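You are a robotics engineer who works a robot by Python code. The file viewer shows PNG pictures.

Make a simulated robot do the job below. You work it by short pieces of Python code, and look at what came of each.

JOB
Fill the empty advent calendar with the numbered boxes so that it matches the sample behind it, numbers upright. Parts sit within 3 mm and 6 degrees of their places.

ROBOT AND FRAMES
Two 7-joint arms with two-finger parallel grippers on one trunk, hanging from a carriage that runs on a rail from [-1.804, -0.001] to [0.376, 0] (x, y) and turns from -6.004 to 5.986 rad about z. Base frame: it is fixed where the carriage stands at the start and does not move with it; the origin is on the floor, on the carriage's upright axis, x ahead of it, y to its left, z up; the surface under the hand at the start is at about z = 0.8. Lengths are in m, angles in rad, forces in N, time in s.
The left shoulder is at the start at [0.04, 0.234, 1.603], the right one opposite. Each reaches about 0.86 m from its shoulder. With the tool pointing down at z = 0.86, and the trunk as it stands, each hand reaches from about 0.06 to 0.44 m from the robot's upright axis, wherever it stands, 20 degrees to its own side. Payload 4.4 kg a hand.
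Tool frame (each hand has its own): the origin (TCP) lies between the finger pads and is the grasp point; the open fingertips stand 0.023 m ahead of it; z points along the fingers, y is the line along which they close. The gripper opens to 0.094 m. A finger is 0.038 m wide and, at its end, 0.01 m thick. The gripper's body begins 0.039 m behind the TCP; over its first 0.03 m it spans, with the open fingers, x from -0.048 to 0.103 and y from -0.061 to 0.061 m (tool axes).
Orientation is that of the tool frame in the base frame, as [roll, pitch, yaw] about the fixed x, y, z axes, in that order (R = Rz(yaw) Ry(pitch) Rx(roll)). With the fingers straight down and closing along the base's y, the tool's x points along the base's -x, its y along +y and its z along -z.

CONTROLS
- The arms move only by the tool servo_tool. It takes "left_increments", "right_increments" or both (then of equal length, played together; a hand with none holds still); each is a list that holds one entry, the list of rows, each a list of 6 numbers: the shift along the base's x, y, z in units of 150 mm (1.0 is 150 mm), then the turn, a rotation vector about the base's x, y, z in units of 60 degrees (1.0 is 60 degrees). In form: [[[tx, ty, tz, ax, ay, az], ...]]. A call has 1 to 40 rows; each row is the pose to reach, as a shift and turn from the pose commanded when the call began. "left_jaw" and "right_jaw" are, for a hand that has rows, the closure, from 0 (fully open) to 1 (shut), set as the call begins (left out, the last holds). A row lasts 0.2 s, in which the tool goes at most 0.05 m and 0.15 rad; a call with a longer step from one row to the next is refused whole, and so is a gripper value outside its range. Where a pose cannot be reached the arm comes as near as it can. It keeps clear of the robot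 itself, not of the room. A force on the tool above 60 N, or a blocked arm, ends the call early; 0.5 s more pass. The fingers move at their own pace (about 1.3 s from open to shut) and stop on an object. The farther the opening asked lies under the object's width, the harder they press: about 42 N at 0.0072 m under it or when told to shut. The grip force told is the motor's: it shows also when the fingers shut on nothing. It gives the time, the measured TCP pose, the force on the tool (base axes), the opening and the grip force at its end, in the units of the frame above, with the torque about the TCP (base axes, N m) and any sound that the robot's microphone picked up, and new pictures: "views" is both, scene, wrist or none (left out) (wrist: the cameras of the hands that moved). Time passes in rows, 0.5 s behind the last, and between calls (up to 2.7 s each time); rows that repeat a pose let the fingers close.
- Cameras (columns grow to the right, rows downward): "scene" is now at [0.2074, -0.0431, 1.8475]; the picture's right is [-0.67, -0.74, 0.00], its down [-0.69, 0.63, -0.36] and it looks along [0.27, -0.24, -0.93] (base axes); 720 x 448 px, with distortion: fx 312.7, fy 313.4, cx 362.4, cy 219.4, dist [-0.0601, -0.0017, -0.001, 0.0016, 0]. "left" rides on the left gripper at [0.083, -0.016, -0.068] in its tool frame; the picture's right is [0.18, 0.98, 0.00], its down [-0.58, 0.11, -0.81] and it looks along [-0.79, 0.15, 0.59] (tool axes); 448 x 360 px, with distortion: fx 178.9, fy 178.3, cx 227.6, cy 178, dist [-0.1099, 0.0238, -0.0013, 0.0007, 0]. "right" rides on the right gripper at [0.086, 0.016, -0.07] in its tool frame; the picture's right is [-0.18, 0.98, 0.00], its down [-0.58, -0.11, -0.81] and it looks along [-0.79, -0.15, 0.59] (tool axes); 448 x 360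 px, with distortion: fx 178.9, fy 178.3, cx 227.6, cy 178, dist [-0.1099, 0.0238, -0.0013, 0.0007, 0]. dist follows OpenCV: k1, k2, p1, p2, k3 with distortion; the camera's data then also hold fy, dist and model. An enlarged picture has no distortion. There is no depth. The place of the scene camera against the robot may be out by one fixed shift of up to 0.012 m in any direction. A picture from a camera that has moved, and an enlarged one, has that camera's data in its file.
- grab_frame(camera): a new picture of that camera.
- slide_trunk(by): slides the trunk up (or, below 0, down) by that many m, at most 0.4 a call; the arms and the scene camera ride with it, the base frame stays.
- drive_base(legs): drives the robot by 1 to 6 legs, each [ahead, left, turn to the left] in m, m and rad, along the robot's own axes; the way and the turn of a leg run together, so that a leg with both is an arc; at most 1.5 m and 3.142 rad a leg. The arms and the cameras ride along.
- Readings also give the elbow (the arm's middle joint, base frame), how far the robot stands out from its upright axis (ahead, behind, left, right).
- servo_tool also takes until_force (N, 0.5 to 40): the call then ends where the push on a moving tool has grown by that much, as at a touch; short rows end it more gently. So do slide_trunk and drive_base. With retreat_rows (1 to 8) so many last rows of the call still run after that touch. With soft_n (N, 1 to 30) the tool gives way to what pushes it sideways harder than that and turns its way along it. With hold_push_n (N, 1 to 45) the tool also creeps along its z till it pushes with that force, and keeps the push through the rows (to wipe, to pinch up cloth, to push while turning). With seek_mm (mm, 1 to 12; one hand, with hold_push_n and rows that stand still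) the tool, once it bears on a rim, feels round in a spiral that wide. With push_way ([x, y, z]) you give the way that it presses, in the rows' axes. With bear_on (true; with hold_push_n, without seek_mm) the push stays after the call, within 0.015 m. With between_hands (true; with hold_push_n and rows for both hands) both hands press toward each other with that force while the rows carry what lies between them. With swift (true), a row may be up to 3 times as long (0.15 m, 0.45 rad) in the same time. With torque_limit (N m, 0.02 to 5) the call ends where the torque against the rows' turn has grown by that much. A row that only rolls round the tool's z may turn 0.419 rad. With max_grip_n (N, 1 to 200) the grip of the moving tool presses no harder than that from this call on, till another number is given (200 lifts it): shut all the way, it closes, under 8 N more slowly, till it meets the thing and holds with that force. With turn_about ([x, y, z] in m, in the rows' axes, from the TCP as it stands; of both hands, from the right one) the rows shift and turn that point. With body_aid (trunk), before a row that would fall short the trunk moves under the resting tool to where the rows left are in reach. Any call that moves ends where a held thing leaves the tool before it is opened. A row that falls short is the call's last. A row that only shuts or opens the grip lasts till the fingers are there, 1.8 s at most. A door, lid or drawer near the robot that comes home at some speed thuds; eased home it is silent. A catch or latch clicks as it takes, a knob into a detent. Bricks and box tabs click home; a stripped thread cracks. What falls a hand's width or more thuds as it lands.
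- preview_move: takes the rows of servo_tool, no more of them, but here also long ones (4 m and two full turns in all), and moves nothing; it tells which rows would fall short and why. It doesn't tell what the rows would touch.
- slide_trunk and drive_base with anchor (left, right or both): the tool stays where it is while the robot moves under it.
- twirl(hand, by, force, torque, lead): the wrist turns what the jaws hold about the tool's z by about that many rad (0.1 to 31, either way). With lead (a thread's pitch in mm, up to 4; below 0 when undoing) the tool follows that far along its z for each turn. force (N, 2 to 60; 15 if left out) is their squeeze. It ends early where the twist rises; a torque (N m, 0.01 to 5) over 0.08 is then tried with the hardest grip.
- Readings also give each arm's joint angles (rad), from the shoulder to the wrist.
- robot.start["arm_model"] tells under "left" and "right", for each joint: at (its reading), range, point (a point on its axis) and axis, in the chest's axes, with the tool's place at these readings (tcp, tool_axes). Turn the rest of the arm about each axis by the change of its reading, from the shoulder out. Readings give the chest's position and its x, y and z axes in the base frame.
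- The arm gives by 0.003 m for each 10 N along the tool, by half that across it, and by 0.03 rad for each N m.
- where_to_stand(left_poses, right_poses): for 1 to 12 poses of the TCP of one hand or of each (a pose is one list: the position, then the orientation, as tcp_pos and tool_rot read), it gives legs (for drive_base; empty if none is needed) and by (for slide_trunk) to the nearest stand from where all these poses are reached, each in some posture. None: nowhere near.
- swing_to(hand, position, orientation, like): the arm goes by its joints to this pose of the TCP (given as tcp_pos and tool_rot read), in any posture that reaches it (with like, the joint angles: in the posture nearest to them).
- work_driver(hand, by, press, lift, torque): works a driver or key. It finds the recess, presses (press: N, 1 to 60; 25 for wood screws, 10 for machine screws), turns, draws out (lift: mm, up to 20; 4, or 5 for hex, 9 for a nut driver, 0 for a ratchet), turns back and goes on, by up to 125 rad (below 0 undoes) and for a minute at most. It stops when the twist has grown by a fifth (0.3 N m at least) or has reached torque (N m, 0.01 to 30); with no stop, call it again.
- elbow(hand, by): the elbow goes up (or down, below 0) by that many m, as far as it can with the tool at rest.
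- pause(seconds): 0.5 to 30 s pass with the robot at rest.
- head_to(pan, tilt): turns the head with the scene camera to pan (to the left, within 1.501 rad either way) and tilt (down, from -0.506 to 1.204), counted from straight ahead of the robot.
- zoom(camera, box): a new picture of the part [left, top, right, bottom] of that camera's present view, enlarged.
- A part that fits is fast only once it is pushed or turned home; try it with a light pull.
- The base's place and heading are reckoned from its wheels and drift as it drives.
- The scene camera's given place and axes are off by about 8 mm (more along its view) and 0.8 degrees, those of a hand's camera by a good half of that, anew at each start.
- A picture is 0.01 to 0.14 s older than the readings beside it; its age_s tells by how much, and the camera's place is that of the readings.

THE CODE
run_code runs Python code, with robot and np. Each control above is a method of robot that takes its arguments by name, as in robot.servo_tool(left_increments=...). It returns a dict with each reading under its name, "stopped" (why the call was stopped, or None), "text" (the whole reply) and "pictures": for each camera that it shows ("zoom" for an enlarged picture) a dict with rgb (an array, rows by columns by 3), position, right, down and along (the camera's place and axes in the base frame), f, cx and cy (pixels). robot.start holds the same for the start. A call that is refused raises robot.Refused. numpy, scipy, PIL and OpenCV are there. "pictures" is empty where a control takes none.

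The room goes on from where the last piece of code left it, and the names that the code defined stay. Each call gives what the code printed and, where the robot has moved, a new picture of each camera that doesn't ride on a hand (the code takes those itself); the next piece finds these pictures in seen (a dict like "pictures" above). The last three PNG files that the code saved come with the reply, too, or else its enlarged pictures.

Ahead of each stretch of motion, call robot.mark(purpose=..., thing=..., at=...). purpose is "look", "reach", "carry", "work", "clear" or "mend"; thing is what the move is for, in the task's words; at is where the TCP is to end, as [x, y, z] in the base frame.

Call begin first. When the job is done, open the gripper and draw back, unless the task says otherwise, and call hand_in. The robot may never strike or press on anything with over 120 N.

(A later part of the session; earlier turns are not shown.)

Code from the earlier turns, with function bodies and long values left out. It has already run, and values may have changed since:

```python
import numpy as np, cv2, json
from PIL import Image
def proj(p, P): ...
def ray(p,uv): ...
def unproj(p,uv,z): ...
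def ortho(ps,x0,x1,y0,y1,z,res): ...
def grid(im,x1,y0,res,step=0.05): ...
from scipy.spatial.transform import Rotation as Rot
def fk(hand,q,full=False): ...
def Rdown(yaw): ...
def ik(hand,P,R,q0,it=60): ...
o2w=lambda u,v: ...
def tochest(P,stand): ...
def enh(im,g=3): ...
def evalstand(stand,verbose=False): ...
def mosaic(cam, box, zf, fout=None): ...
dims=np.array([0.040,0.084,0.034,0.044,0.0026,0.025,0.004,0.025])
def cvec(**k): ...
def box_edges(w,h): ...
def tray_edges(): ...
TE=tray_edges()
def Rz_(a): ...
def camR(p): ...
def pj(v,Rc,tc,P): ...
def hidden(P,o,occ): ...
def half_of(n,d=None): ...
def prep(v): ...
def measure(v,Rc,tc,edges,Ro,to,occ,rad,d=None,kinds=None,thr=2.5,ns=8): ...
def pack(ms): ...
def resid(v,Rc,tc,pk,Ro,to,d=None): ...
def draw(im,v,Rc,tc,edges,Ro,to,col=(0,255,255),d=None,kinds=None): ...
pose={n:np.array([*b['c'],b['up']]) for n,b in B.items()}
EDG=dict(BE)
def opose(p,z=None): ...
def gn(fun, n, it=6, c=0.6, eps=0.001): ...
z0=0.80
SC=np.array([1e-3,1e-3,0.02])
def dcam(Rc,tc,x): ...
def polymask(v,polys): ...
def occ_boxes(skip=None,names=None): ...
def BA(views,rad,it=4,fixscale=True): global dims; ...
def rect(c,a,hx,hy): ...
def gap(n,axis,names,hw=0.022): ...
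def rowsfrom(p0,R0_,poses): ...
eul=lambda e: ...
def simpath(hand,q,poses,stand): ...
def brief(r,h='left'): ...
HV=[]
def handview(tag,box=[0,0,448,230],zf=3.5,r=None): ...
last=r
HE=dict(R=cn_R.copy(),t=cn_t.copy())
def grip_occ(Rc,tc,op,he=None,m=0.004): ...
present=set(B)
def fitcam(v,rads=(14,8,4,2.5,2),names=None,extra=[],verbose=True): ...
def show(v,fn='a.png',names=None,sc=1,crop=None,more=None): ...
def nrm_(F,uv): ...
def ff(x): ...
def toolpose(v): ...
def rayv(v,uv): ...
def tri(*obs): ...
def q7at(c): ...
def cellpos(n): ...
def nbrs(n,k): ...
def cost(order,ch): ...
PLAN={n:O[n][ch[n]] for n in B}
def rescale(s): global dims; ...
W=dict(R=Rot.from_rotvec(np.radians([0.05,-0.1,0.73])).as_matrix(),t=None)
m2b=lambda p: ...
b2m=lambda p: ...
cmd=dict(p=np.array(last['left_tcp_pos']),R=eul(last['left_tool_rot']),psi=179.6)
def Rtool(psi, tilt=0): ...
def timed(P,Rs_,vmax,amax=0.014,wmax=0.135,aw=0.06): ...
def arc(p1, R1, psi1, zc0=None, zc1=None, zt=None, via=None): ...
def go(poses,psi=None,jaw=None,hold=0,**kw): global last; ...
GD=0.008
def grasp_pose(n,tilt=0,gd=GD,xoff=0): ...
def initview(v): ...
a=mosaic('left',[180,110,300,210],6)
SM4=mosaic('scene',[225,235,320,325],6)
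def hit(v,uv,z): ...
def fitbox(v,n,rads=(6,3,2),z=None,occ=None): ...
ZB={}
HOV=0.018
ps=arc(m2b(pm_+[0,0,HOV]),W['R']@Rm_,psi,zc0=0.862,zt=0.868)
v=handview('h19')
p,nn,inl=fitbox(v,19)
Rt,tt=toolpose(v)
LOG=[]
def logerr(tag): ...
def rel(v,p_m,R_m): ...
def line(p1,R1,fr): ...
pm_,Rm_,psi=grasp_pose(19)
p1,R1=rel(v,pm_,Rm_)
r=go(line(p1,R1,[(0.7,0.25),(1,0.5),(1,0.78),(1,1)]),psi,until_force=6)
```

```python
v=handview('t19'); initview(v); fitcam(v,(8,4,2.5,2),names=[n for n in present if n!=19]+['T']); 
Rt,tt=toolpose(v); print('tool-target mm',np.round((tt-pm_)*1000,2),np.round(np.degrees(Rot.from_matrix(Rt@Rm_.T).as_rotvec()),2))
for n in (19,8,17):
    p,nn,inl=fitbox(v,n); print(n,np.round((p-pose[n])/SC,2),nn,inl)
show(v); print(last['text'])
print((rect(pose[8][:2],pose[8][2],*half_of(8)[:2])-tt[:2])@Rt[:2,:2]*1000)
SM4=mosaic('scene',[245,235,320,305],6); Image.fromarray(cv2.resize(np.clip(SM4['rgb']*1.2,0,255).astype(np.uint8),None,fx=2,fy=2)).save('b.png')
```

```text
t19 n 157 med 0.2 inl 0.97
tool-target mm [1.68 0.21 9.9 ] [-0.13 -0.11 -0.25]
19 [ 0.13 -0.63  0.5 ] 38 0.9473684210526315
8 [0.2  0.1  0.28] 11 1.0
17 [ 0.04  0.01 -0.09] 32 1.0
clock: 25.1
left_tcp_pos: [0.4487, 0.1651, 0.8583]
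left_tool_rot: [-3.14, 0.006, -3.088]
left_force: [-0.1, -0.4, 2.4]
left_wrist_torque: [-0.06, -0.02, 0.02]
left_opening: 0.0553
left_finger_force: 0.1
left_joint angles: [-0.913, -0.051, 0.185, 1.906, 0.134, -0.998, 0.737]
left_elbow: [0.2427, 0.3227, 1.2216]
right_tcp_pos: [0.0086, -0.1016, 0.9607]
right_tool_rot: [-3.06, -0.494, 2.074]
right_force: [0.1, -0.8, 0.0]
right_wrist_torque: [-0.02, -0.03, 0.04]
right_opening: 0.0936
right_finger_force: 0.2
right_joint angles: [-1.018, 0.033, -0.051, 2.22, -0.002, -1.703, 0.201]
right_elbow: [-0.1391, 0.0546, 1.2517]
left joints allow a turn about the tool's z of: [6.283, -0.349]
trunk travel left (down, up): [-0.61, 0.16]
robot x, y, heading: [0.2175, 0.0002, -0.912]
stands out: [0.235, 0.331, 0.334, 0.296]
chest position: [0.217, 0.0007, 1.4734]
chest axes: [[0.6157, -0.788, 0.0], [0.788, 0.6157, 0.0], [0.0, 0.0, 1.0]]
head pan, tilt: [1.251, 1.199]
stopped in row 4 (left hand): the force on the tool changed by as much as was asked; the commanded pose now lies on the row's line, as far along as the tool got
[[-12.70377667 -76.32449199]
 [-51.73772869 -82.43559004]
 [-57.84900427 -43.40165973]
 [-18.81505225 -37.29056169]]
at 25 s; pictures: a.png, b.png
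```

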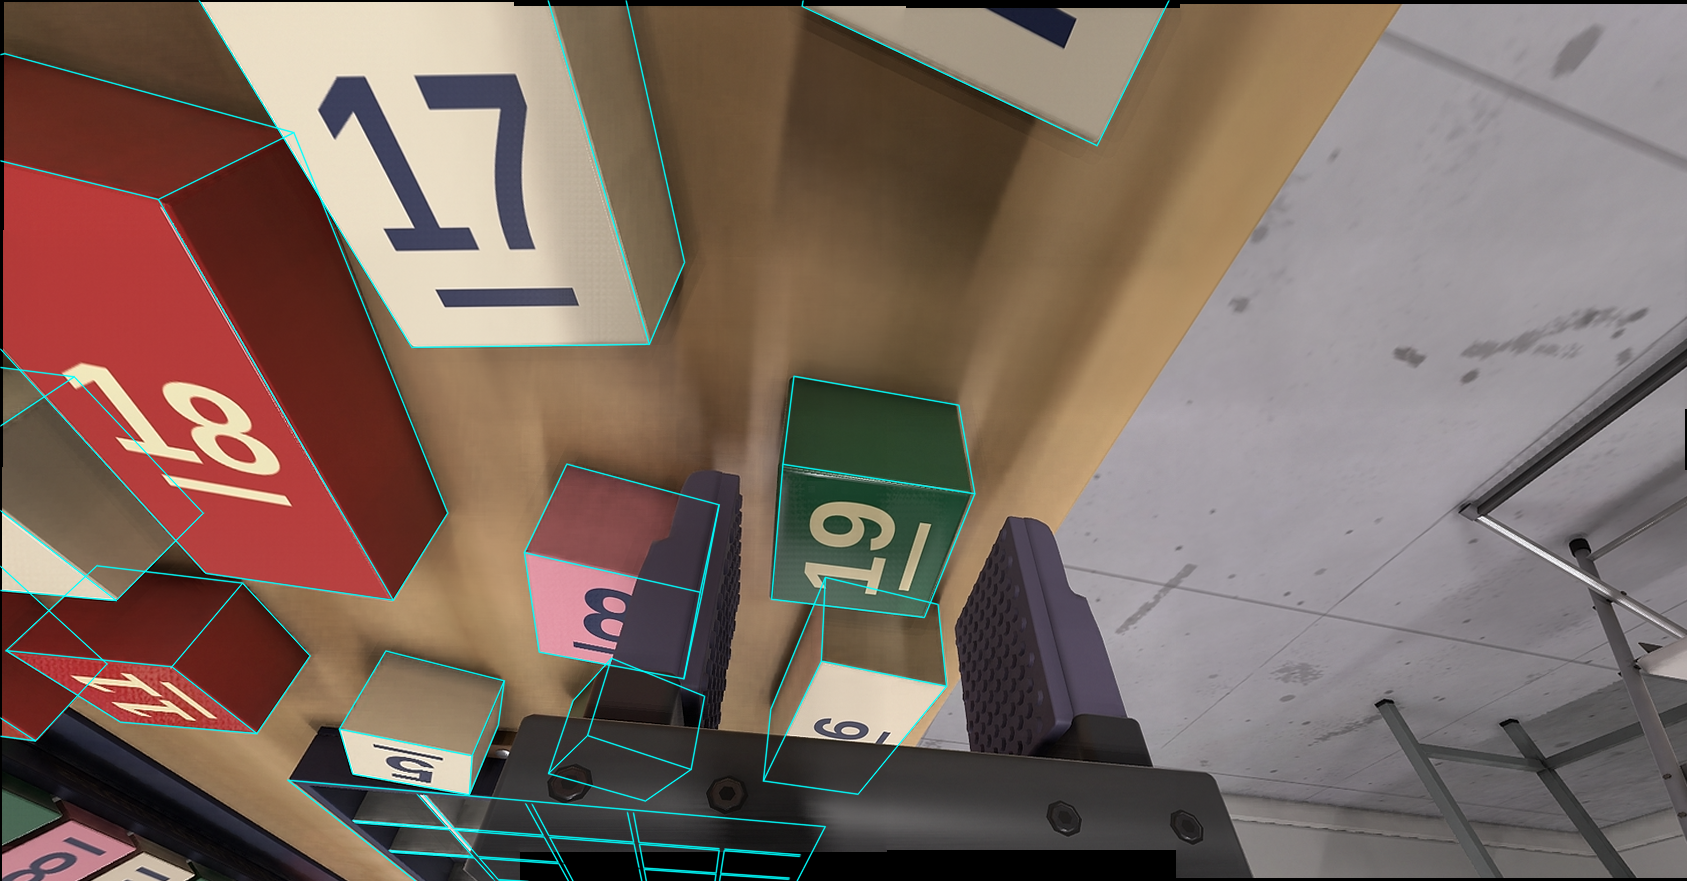

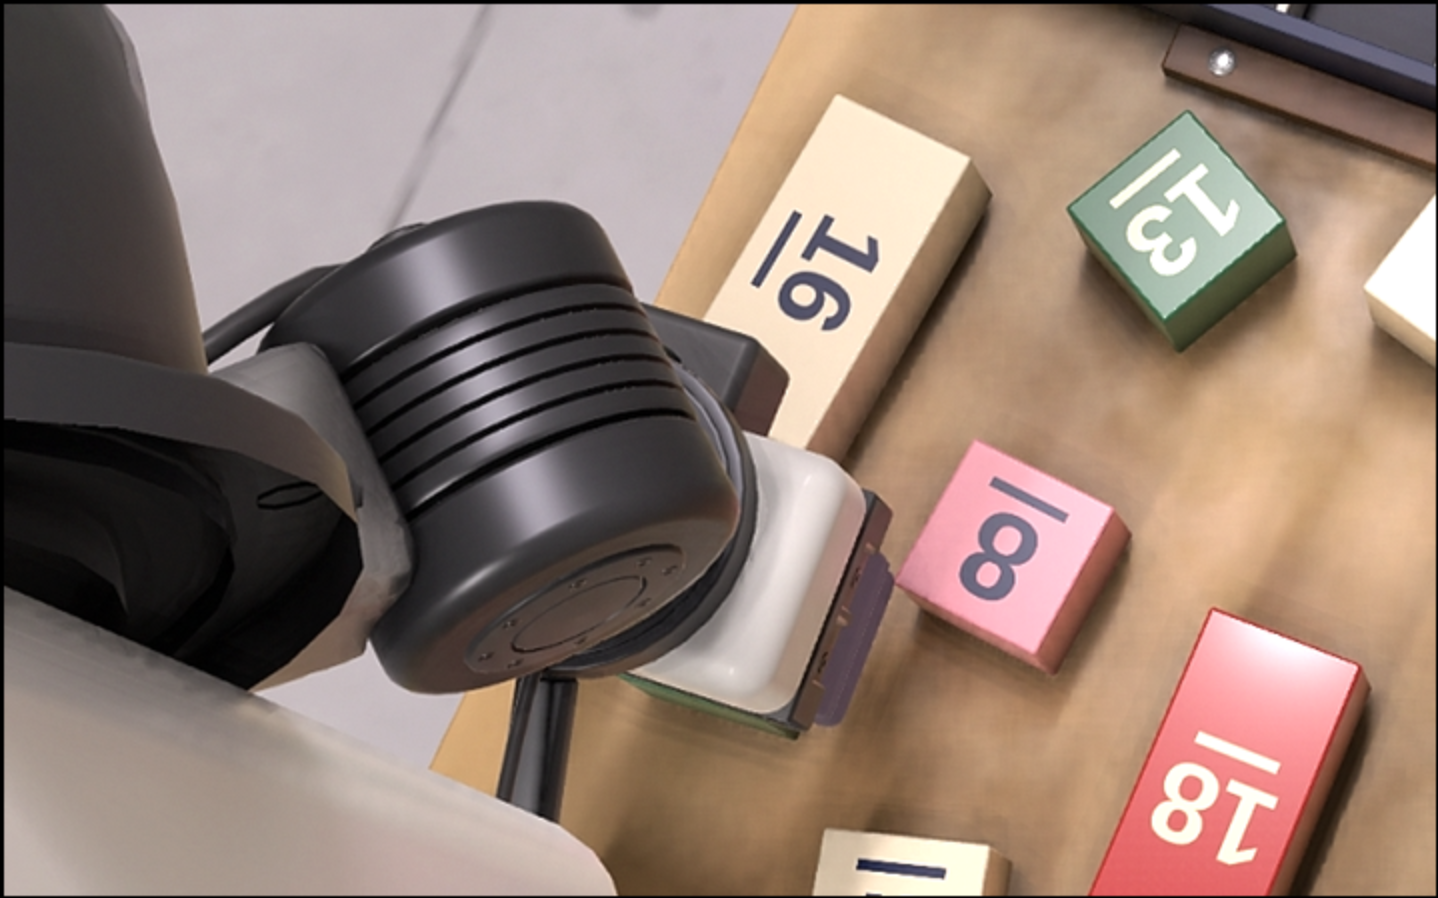

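```python
TIP=0.0245
def grasp_pose(n,tilt=0,gd=GD,xoff=0):
    k=PLAN[n][2]; psi=np.degrees(pose[n][2])+90*k; psi+=360*round((PLAN[n][0]-psi)/360)
    R=Rtool(psi,tilt); tip=np.array([*pose[n][:2],z0+dims[2]-gd])+xoff*Rtool(psi)[:,0]
    return tip-R[:,2]*TIP,R,psi
pose[19]=fitbox(v,19)[0]; HV.append(v)
cmd['p'][:2]=p1[:2]; cmd['R']=R1
pm_,Rm_,psi=grasp_pose(19,xoff=0.002); pm_[1]+=0.002
robot.mark(purpose='reach',thing='box 19',at=m2b(pm_).tolist())
p1,R1=rel(v,pm_,Rm_)
r=go(line(p1,R1,[(0.7,-0.1),(1,0),(1,0.5),(1,1)]),psi,until_force=6)
assert r['stopped'] is None
r=go([(cmd['p'],cmd['R'])],jaw=1,max_grip_n=15)
v=handview('c19'); initview(v); fitcam(v,(8,4,2.5,2),names=[n for n in present if n!=19]+['T']); 
Rt,tt=toolpose(v); print('tool-target mm',np.round((tt-pm_)*1000,2),np.round(np.degrees(Rot.from_matrix(Rt@Rm_.T).as_rotvec()),2))
p,nn,inl=fitbox(v,19); print(np.round((p-pose[19])/SC,2),nn,inl); pose[19]=p; HV.append(v); logerr('c19')
show(v)
```

```text
rows 4 t 26.2 stop None pos [0.4444, 0.1651, 0.8488] err [-0.9 -1.6 -1.1] [-0.31 -0.03 -0.26] F [0.3, -0.3, 0.5] open 0.0553 0.1 q [-0.91 -0.06  0.19  1.88  0.13 -0.97  0.74]
rows 1 t 28.1 stop None pos [0.4452, 0.1654, 0.85] err [-0.1 -1.3  0.1] [ 0.26  0.12 -0.2 ] F [-0.3, -0.4, 0.4] open 0.039 12.7 q [-0.9  -0.06  0.19  1.88  0.12 -0.98  0.74]
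{'left_mean force': [-0.09, 0.07, 0.03], 'right_mean force': [0.12, -0.14, -0.03]}
c19 n 134 med 0.21 inl 0.97
tool-target mm [-0.62  0.88  1.06] [ 0.4  -0.02 -0.04]
[0.37 0.03 1.67] 14 0.8571428571428571
at 28 s; pictures: scene, a.png
```

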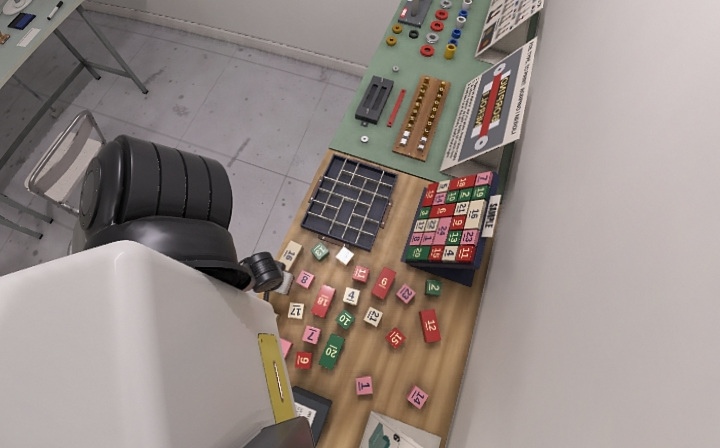

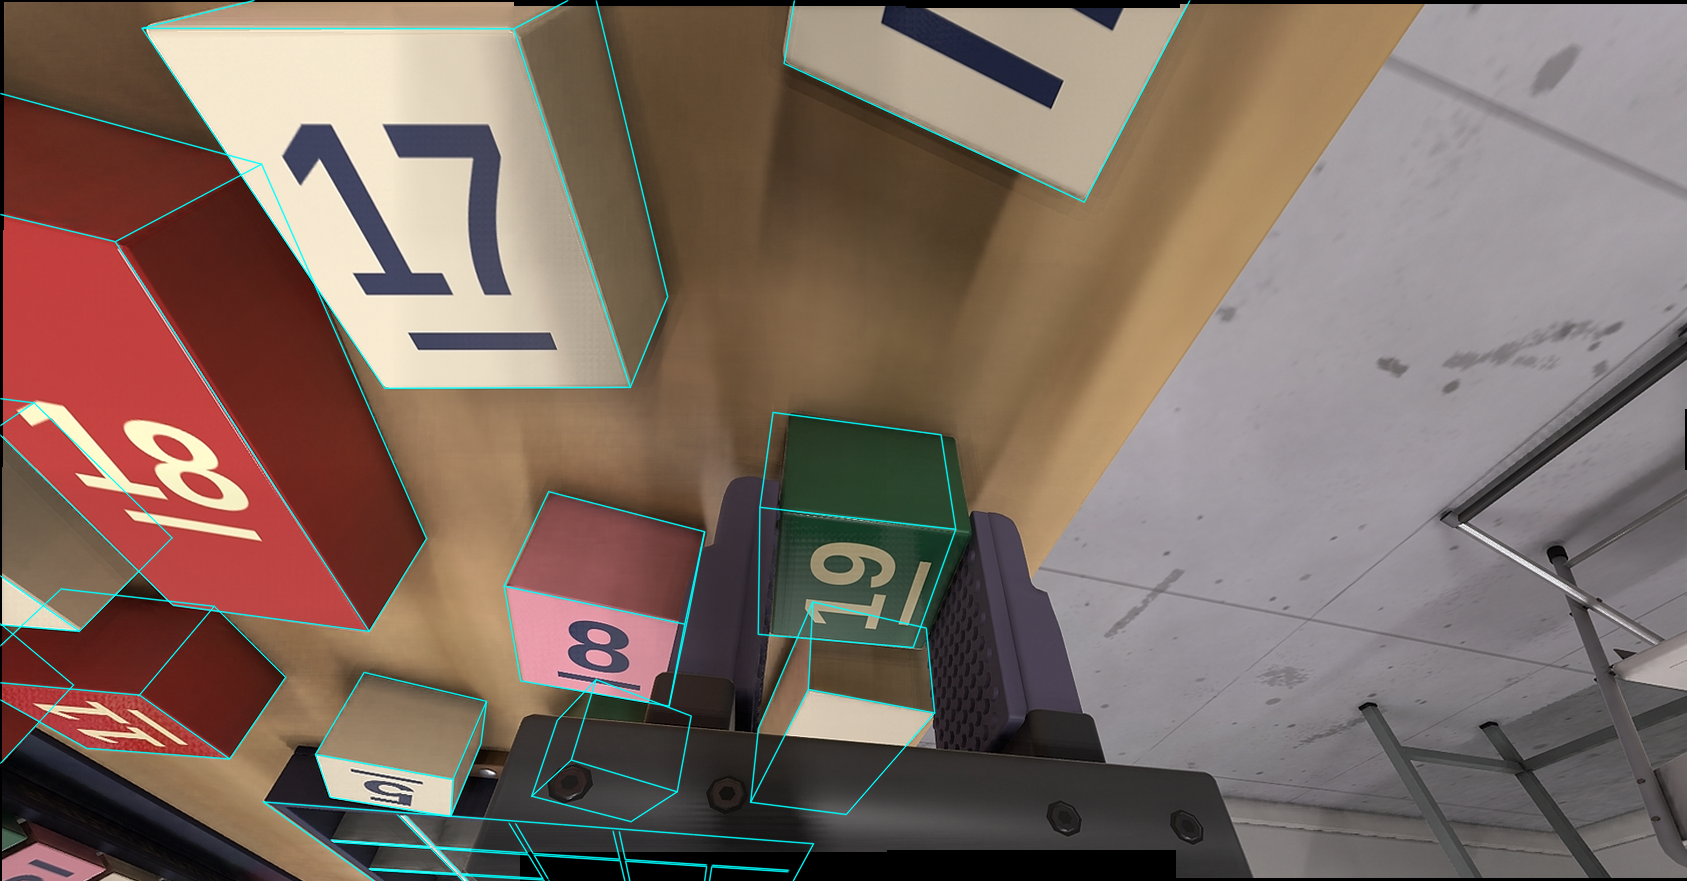

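```python
held=None
def held_world(v,h=None):
    h=h or held; Rt,tt=toolpose(v); return Rt@h['R'],tt+Rt@h['t']
def fitheld(v,rads=(12,6,3,2),verbose=True):
    h=held; n=h['n']; u=dict(v); prep(u); Rc,tc=HE['R'],HE['t']
    occ=grip_occ(Rc,tc,0.0405,m=0.0); top=np.array([0,0,dims[2]-0.004])
    def ap(x):
        dR=Rot.from_rotvec(x[3:]*1e-3).as_matrix(); c=h['t']+h['R']@top
        return dR@h['R'], c+x[:3]*1e-3-dR@h['R']@top
    for rad in rads:
        pk=pack(measure(u,Rc,tc,EDG[n],h['R'],h['t'],occ,rad*v['f']/590,ns=10,thr=1.5))
        def f(x):
            R,t=ap(x); c=t+R@top; rv=Rot.from_matrix(R@h['R0'].T).as_rotvec()*1000; c0=h['t0']+h['R0']@top
            return resid(u,Rc,tc,pk,R,t),np.r_[(c-c0)*1000/[2,0.5,1.0],rv/[6,15,6]]
        x,r,C=gn(f,6,c=max(0.6,rad/4)); h['R'],h['t']=ap(x)
    c=h['t']+h['R']@top
    if verbose: print('held',n,'pts',len(r),'med',round(float(np.median(np.abs(r))),2),'inl',round(float((np.abs(r)<1.2).mean()),2),'bottom',np.round(h['t']*1000,2),'rot',np.round(np.degrees(Rot.from_matrix(h['R']@h['R0'].T).as_rotvec()),2),'depth',round((TIP-c[2]+0.004)*1000,1))
    return len(r),float((np.abs(r)<1.2).mean())
def take(n,pm_,Rm_):
    global held
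    R=Rm_.T@Rz_(pose[n][2]); t=Rm_.T@(np.array([*pose[n][:2],z0])-pm_); t[1]=0
    k=PLAN[n][2]; held=dict(n=n,R=R.copy(),t=t.copy(),R0=R.copy(),t0=t.copy()); present.discard(n)
def drawheld(v):
    return lambda im:draw(im,v,HE['R'],HE['t'],EDG[held['n']],held['R'],held['t'],col=(255,255,0))
pose[19][2]=np.radians(psi-270)
take(19,pm_,Rm_)
hv=handview('held',[180,100,290,190],4.5); fitheld(hv); fitheld(v)
def place_pose(n,zb):
    Rb=Rz_(pose['T'][2]); R=Rb@held['R'].T; return np.r_[cellpos(n),zb]-R@held['t'],R
E0=np.array([-0.0005,-0.001,0.0])
ZD=lambda:z0+dims[7]
pp,Rp=place_pose(19,ZD()+0.007)
robot.mark(purpose='carry',thing='box 19',at=m2b(pp-[0,0,0.029]).tolist())
ps=arc(m2b(pp)-E0,W['R']@Rp,PLAN[19][1],zc0=cmd['p'][2]+0.04,zc1=m2b(pp)[2]+0.012,zt=0.908)
r=go(ps,PLAN[19][1],hold=2); logerr('p19')
def heldocc(v):
    R,t=held_world(v); return [(R,t+R@[0,0,dims[2]/2],half_of(held['n'])+0.002)]
v=handview('p19'); initview(v); fitcam(v,(12,8,4,2.5,2),extra=heldocc(v)); fitheld(v,(3,2))
Rb,tb=held_world(v); print('box-cell mm',np.round((tb-np.r_[cellpos(19),ZD()])*1000,2),np.round(np.degrees(Rot.from_matrix(Rb@Rz_(pose['T'][2]).T).as_rotvec()),2))
show(v,more=drawheld(v))
```

```text
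held 19 pts 45 med 0.43 inl 0.8 bottom [-2.35 -0.44 50.49] rot [ 0.47  0.24 -0.43] depth 7.4
held 19 pts 45 med 0.21 inl 0.93 bottom [-2.15 -0.25 50.3 ] rot [ 0.36  0.4  -0.35] depth 7.6
rows 18 t 31.8 stop None pos [0.8379, -0.0108, 0.8798] err [-0.  -0.  -1.7] [-0.09 -0.25  0.28] F [-0.1, 0.1, 0.1] open 0.039 12.1 q [ 0.07  0.35  0.22  1.23  0.32 -1.39  0.59]
{'left_mean force': [-0.02, -0.15, -0.55], 'right_mean force': [0.11, -0.16, -0.3]}
p19 n 259 med 0.08 inl 0.98
held 19 pts 33 med 0.17 inl 0.97 bottom [-1.48 -1.   49.2 ] rot [ 0.18 -0.16 -0.14] depth 8.7
box-cell mm [0.96 1.48 6.5 ] [ 0.15 -0.59  0.08]
at 32 s; pictures: scene, a.png
```

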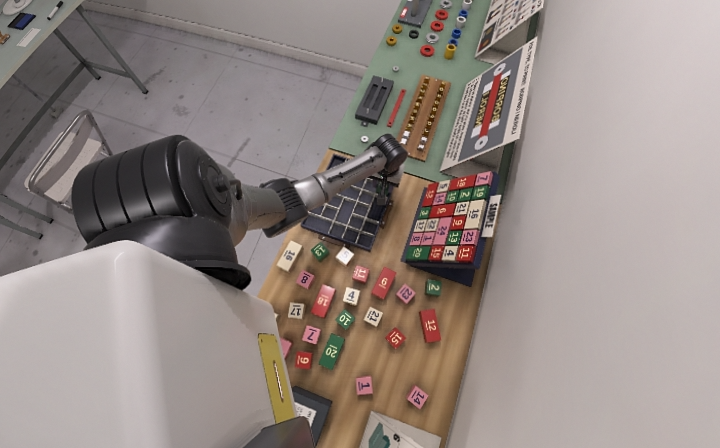

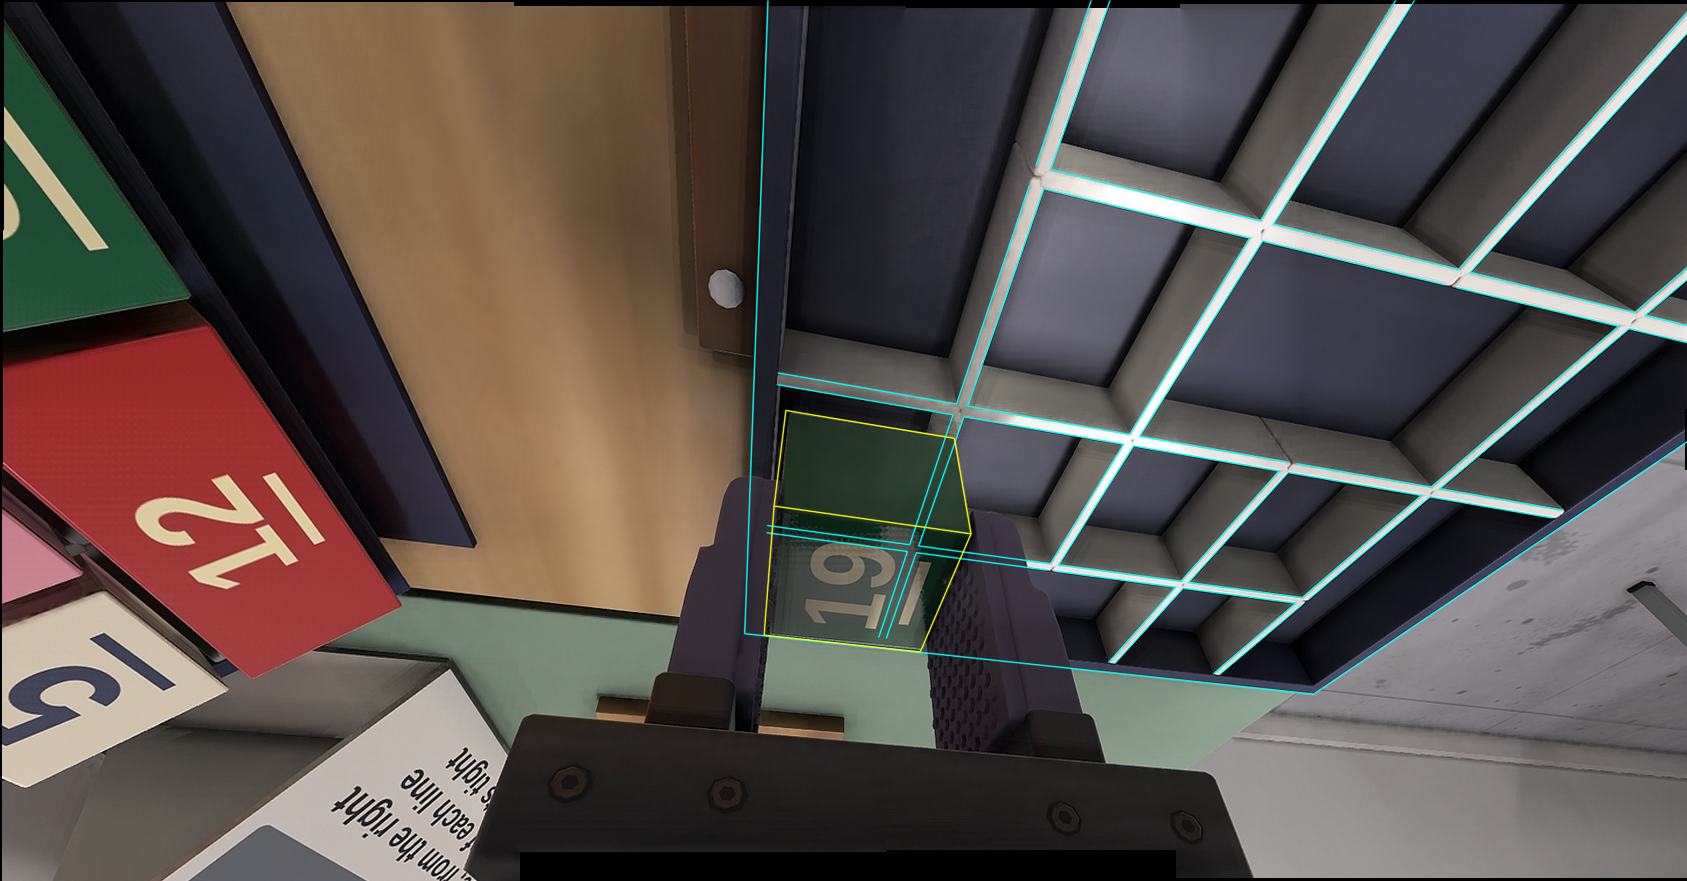

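```python
HV.append(v)
hv2=handview('held2',[190,110,280,182],5); 
def enhance(im): return (255*(np.clip(im/255.*2.2,0,1))**0.7).astype(np.uint8)
def heldpic(v,sc=2):
    u=dict(v); u['f']*=sc; u['cx']=(v['cx']+.5)*sc-.5; u['cy']=(v['cy']+.5)*sc-.5
    im=cv2.resize(enhance(v['rgb']),None,fx=sc,fy=sc,interpolation=cv2.INTER_CUBIC); im0=im.copy()
    draw(im,u,HE['R'],HE['t'],EDG[held['n']],held['R'],held['t'],col=(255,255,0)); return np.hstack([im0,im])
Image.fromarray(heldpic(hv2)).save('a.png'); Image.fromarray(heldpic(hv)).save('b.png')
for u in HV:
    Rt,tt=toolpose(u); print(u['tag'],np.round((m2b(tt)-u['tcp'])*1000,2),np.round(np.degrees(Rot.from_matrix(W['R']@Rt@u['Rt'].T).as_rotvec()),2))
# tray dims from this close view
pk=pack(measure(v,v['R'],v['t'],TE,*opose(pose['T']),grip_occ(v['R'],v['t'],v['open'])+heldocc(v),2.5))
def f(x):
    d=dims.copy(); d[4]+=x[6]*1e-3; d[5]+=x[7]*1e-3; d[6]+=x[8]*1e-3
    return resid(v,*dcam(v['R'],v['t'],x),pk,*opose(pose['T']),d),x*0.1
x,r_,C=gn(f,9); print(np.round(x,2),np.median(np.abs(r_)))
```

```text
stand_hi [ 0.13 -0.34  0.02] [-0.03  0.11  0.01]
stand_lo [0. 0. 0.] [ 0.03  0.16 -0.01]
h19 [0.98 0.4  0.71] [0.03 0.06 0.14]
t19 [ 0.53 -0.03 -1.86] [-0.01  0.14  0.12]
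c19 [-0.15  1.55 -0.91] [0.07 0.03 0.05]
p19 [1.1  1.28 0.11] [0.06 0.22 0.02]
[-0.01  0.07  0.08 -0.59  0.01 -0.11  0.04 -0.16  0.04] 0.09861763764309117
at 32 s; pictures: a.png, b.png
```

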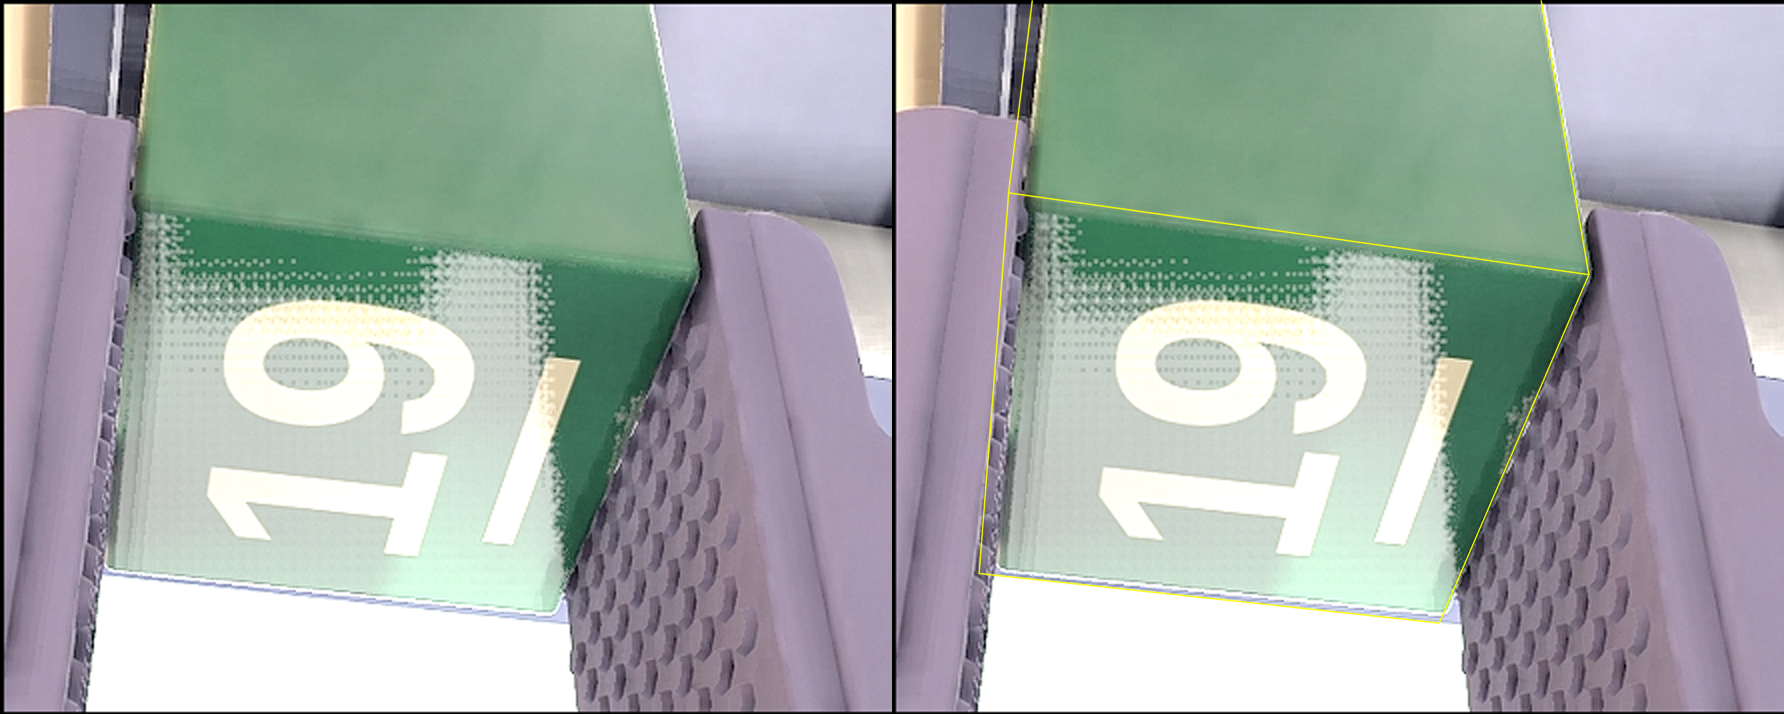

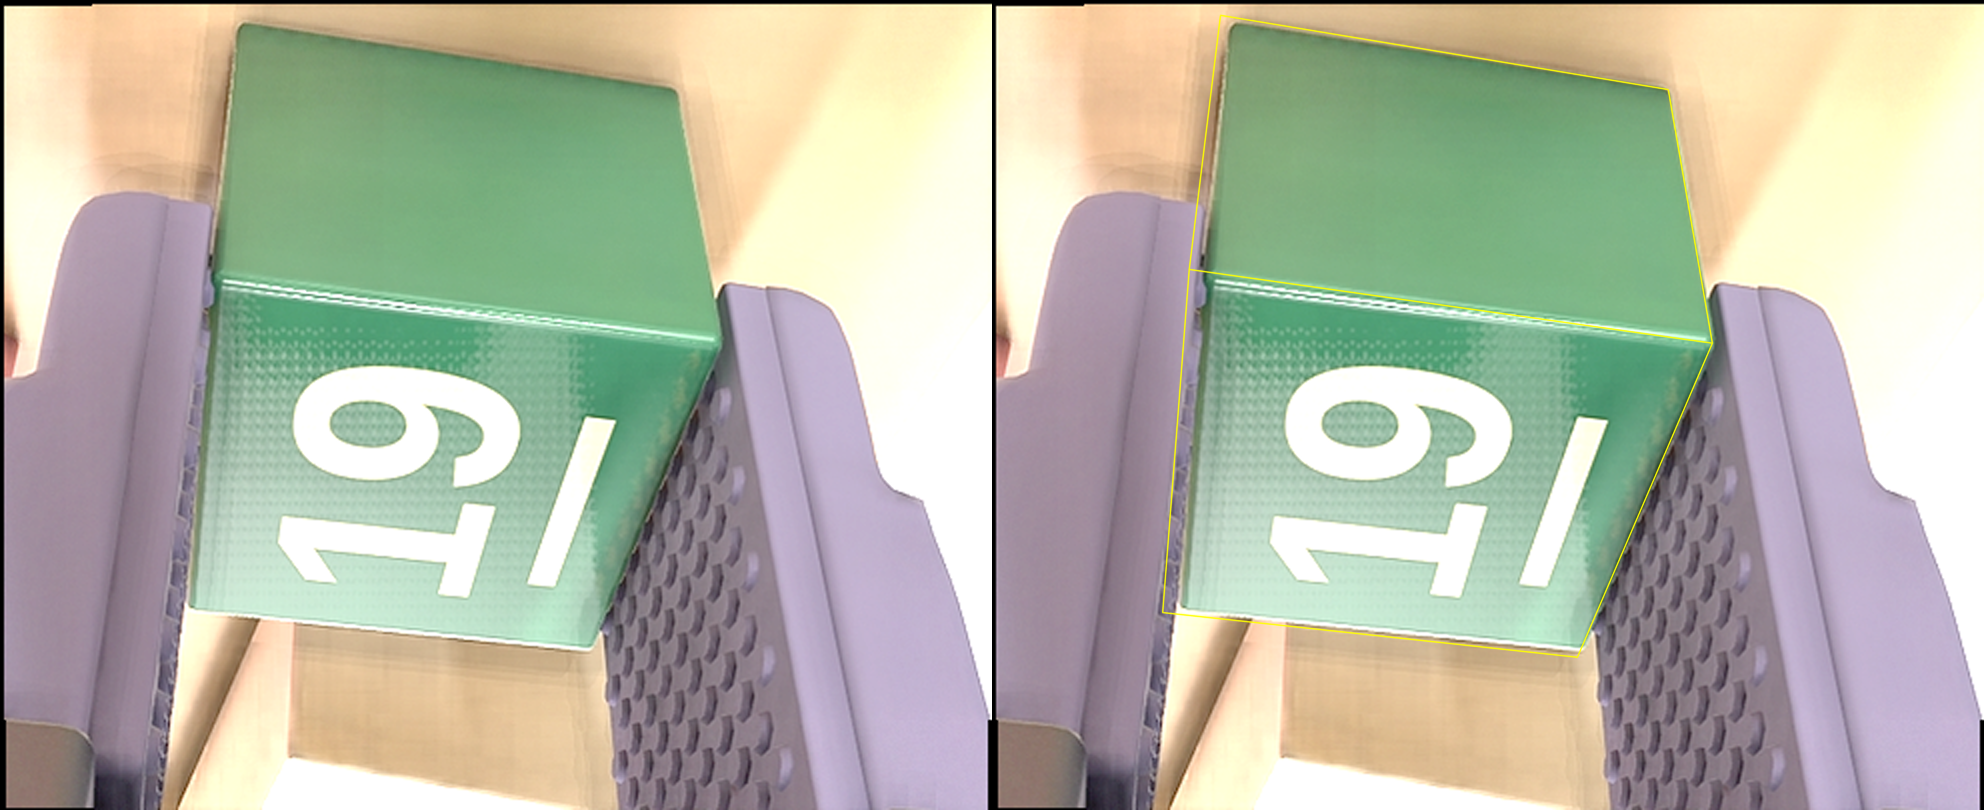

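```python
def fitheld(v,rads=(6,3,2),sig=(2,0.15,0.4,4,10,4),verbose=True,upd=True):
    h=dict(held); n=h['n']; prep(v); Rc,tc=HE['R'],HE['t']
    occ=grip_occ(Rc,tc,0.0405,m=0.0); top=np.array([0,0,dims[2]-0.004]); sig=np.array(sig)
    def ap(x):
        dR=Rot.from_rotvec(x[3:]*1e-3).as_matrix(); c=h['t']+h['R']@top
        return dR@h['R'], c+x[:3]*1e-3-dR@h['R']@top
    for rad in rads:
        pk=pack(measure(v,Rc,tc,EDG[n],h['R'],h['t'],occ,rad*v['f']/590,ns=10,thr=1.5))
        def f(x):
            R,t=ap(x); c=t+R@top; rv=Rot.from_matrix(R@held['R'].T).as_rotvec()*1000; c0=held['t']+held['R']@top
            return resid(v,Rc,tc,pk,R,t)*0.4*590/v['f'],np.r_[(c-c0)*1000/sig[:3],rv/sig[3:]]
        x,r,C=gn(f,6,c=0.4*max(0.8,rad/4)); h['R'],h['t']=ap(x); r=r/0.4
    c=h['t']+h['R']@top
    if verbose: print('held',n,'pts',len(r),'med',round(float(np.median(np.abs(r))),2),'inl',round(float((np.abs(r)<1.5).mean()),2),'bottom',np.round(h['t']*1000,2),'rot',np.round(np.degrees(Rot.from_matrix(h['R']@h['R0'].T).as_rotvec()),2),'depth',round((TIP-c[2]+0.004)*1000,1))
    if upd: held.update(h)
    return h,float((np.abs(r)<1.5).mean())
held['R']=held['R0'].copy(); held['t']=np.array([-0.0021,0,0.0508])
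fitheld(hv); fitheld(v,(3,2),upd=False)
Image.fromarray(heldpic(hv)).save('b.png')
def boxerr(v,n):
    Rb,tb=held_world(v); e=(tb-np.r_[cellpos(n),ZD()])*1000; a=np.degrees(Rot.from_matrix(Rb@Rz_(pose['T'][2]).T).as_rotvec())
    print('box-cell mm',np.round(e,2),np.round(a,2)); return e,a
e,a=boxerr(v,19)
# floor of the compartments, from the foot of a divider
print(hit(v,(1040,178),ZD()),[np.round(hit(v,(1218,182),zz),4) for zz in (0.802,0.803,0.804,0.805)],hit(v,(1258,222),ZD()))
```

```text
held 19 pts 34 med 0.52 inl 0.97 bottom [-2.780e+00 -3.000e-02  5.082e+01] rot [ 0.03  0.15 -0.02] depth 7.0
held 19 pts 31 med 0.6 inl 0.9 bottom [-3.33 -0.07 50.8 ] rot [ 0.04  0.08 -0.03] depth 7.1
box-cell mm [2.28 2.45 4.9 ] [ 0.3  -0.28 -0.03]
[0.77220012 0.01362424 0.82551889] [array([0.7716, 0.0577, 0.802 ]), array([0.7714, 0.0571, 0.803 ]), array([0.7712, 0.0566, 0.804 ]), array([0.771 , 0.0561, 0.805 ])] [0.77140865 0.05642057 0.82551889]
at 32 s; pictures: b.png
```

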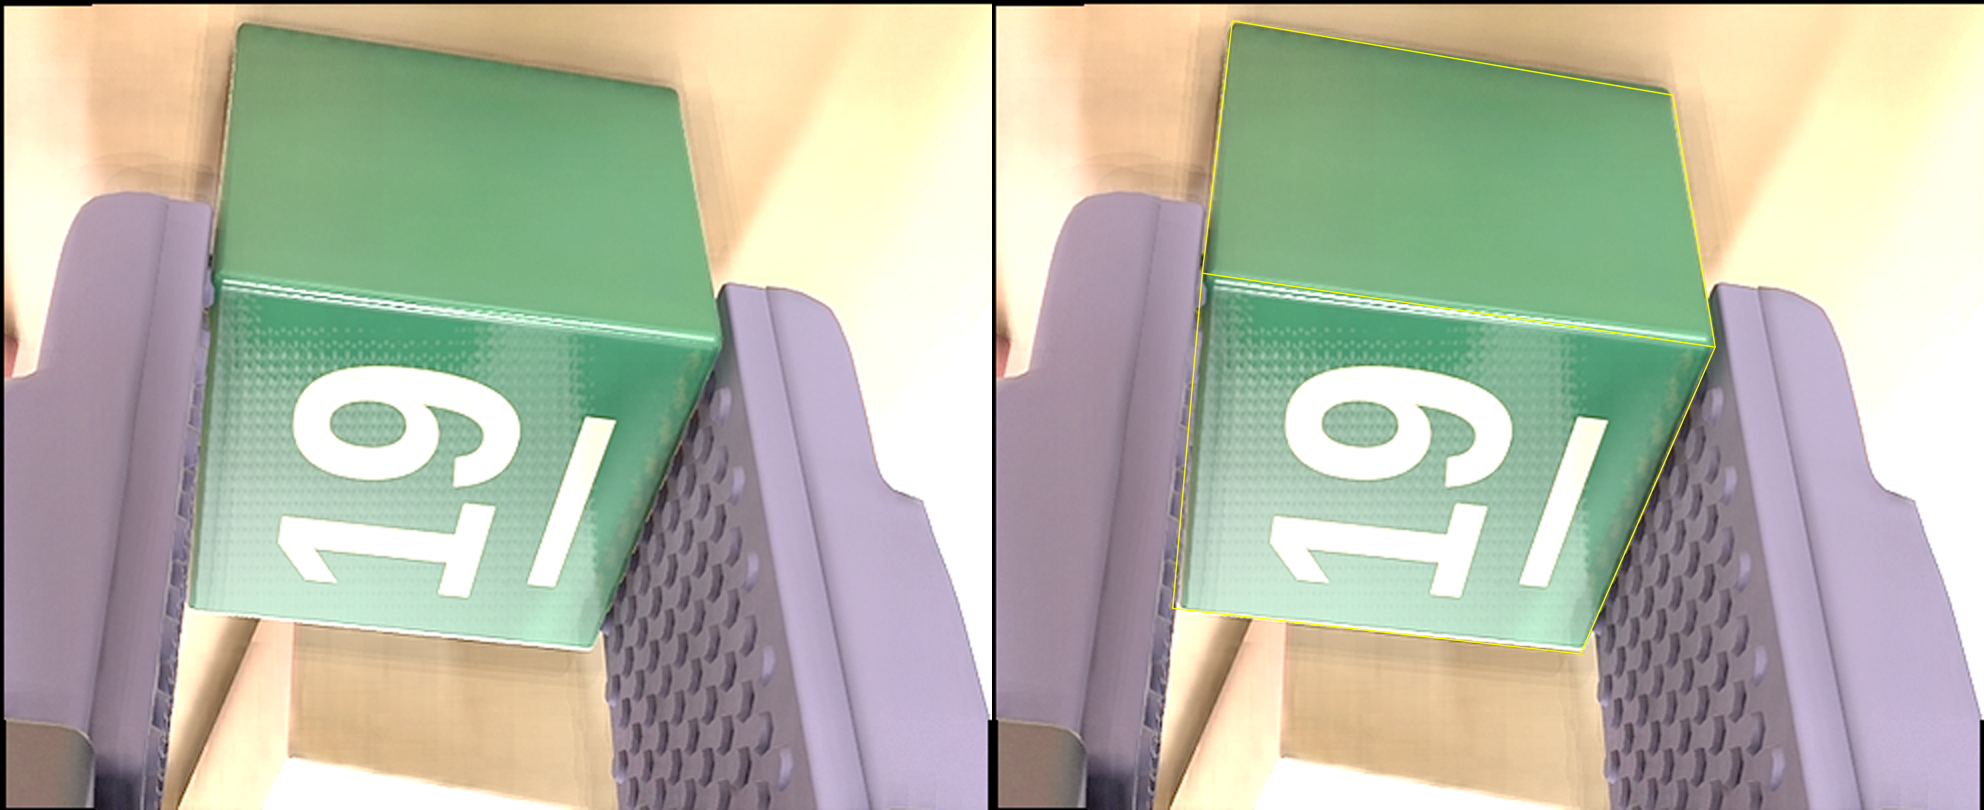

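```python
fitheld(hv,(3,2),sig=(2,0.15,0.3,8,10,8)); e,a=boxerr(v,19)
ZF=0.8037
pp,Rp=place_pose(19,ZF+0.0003)
p1,R1=rel(v,pp,Rp)
errn=np.array(last['left_tcp_pos'])-cmd['p']; p1=p1+0.5*(errn-np.array([-0.0006,-0.0009,-0.0007]))
print(np.round((p1-cmd['p'])*1000,1))
r=go(line(p1,R1,[(0.8,0.02),(1,0.06),(1,0.14),(1,0.3),(1,0.47),(1,0.64),(1,0.8),(1,0.92),(1,1)]),until_force=4); logerr('i19')
v2=handview('i19'); initview(v2); fitcam(v2,(8,4,2.5,2),extra=heldocc(v2)); boxerr(v2,19)
show(v2,more=drawheld(v2))
```

```text
held 19 pts 45 med 0.58 inl 0.98 bottom [-2.7  -0.13 50.83] rot [ 0.19  0.28 -0.15] depth 7.0
box-cell mm [2.2  2.35 4.89] [ 0.14 -0.15  0.1 ]
[ -1.7  -1.8 -26.9]
rows 9 t 33.9 stop None pos [0.8358, -0.0135, 0.8526] err [-0.4 -0.9 -2. ] [-0.24  0.07 -0.15] F [0.4, -0.2, -0.1] open 0.0388 12.5 q [ 0.1   0.34  0.21  1.12  0.32 -1.31  0.56]
i19 n 146 med 0.08 inl 0.97
box-cell mm [ -0.51  -3.29 -20.46] [-0.36  0.33 -0.53]
at 34 s; pictures: scene, a.png
```

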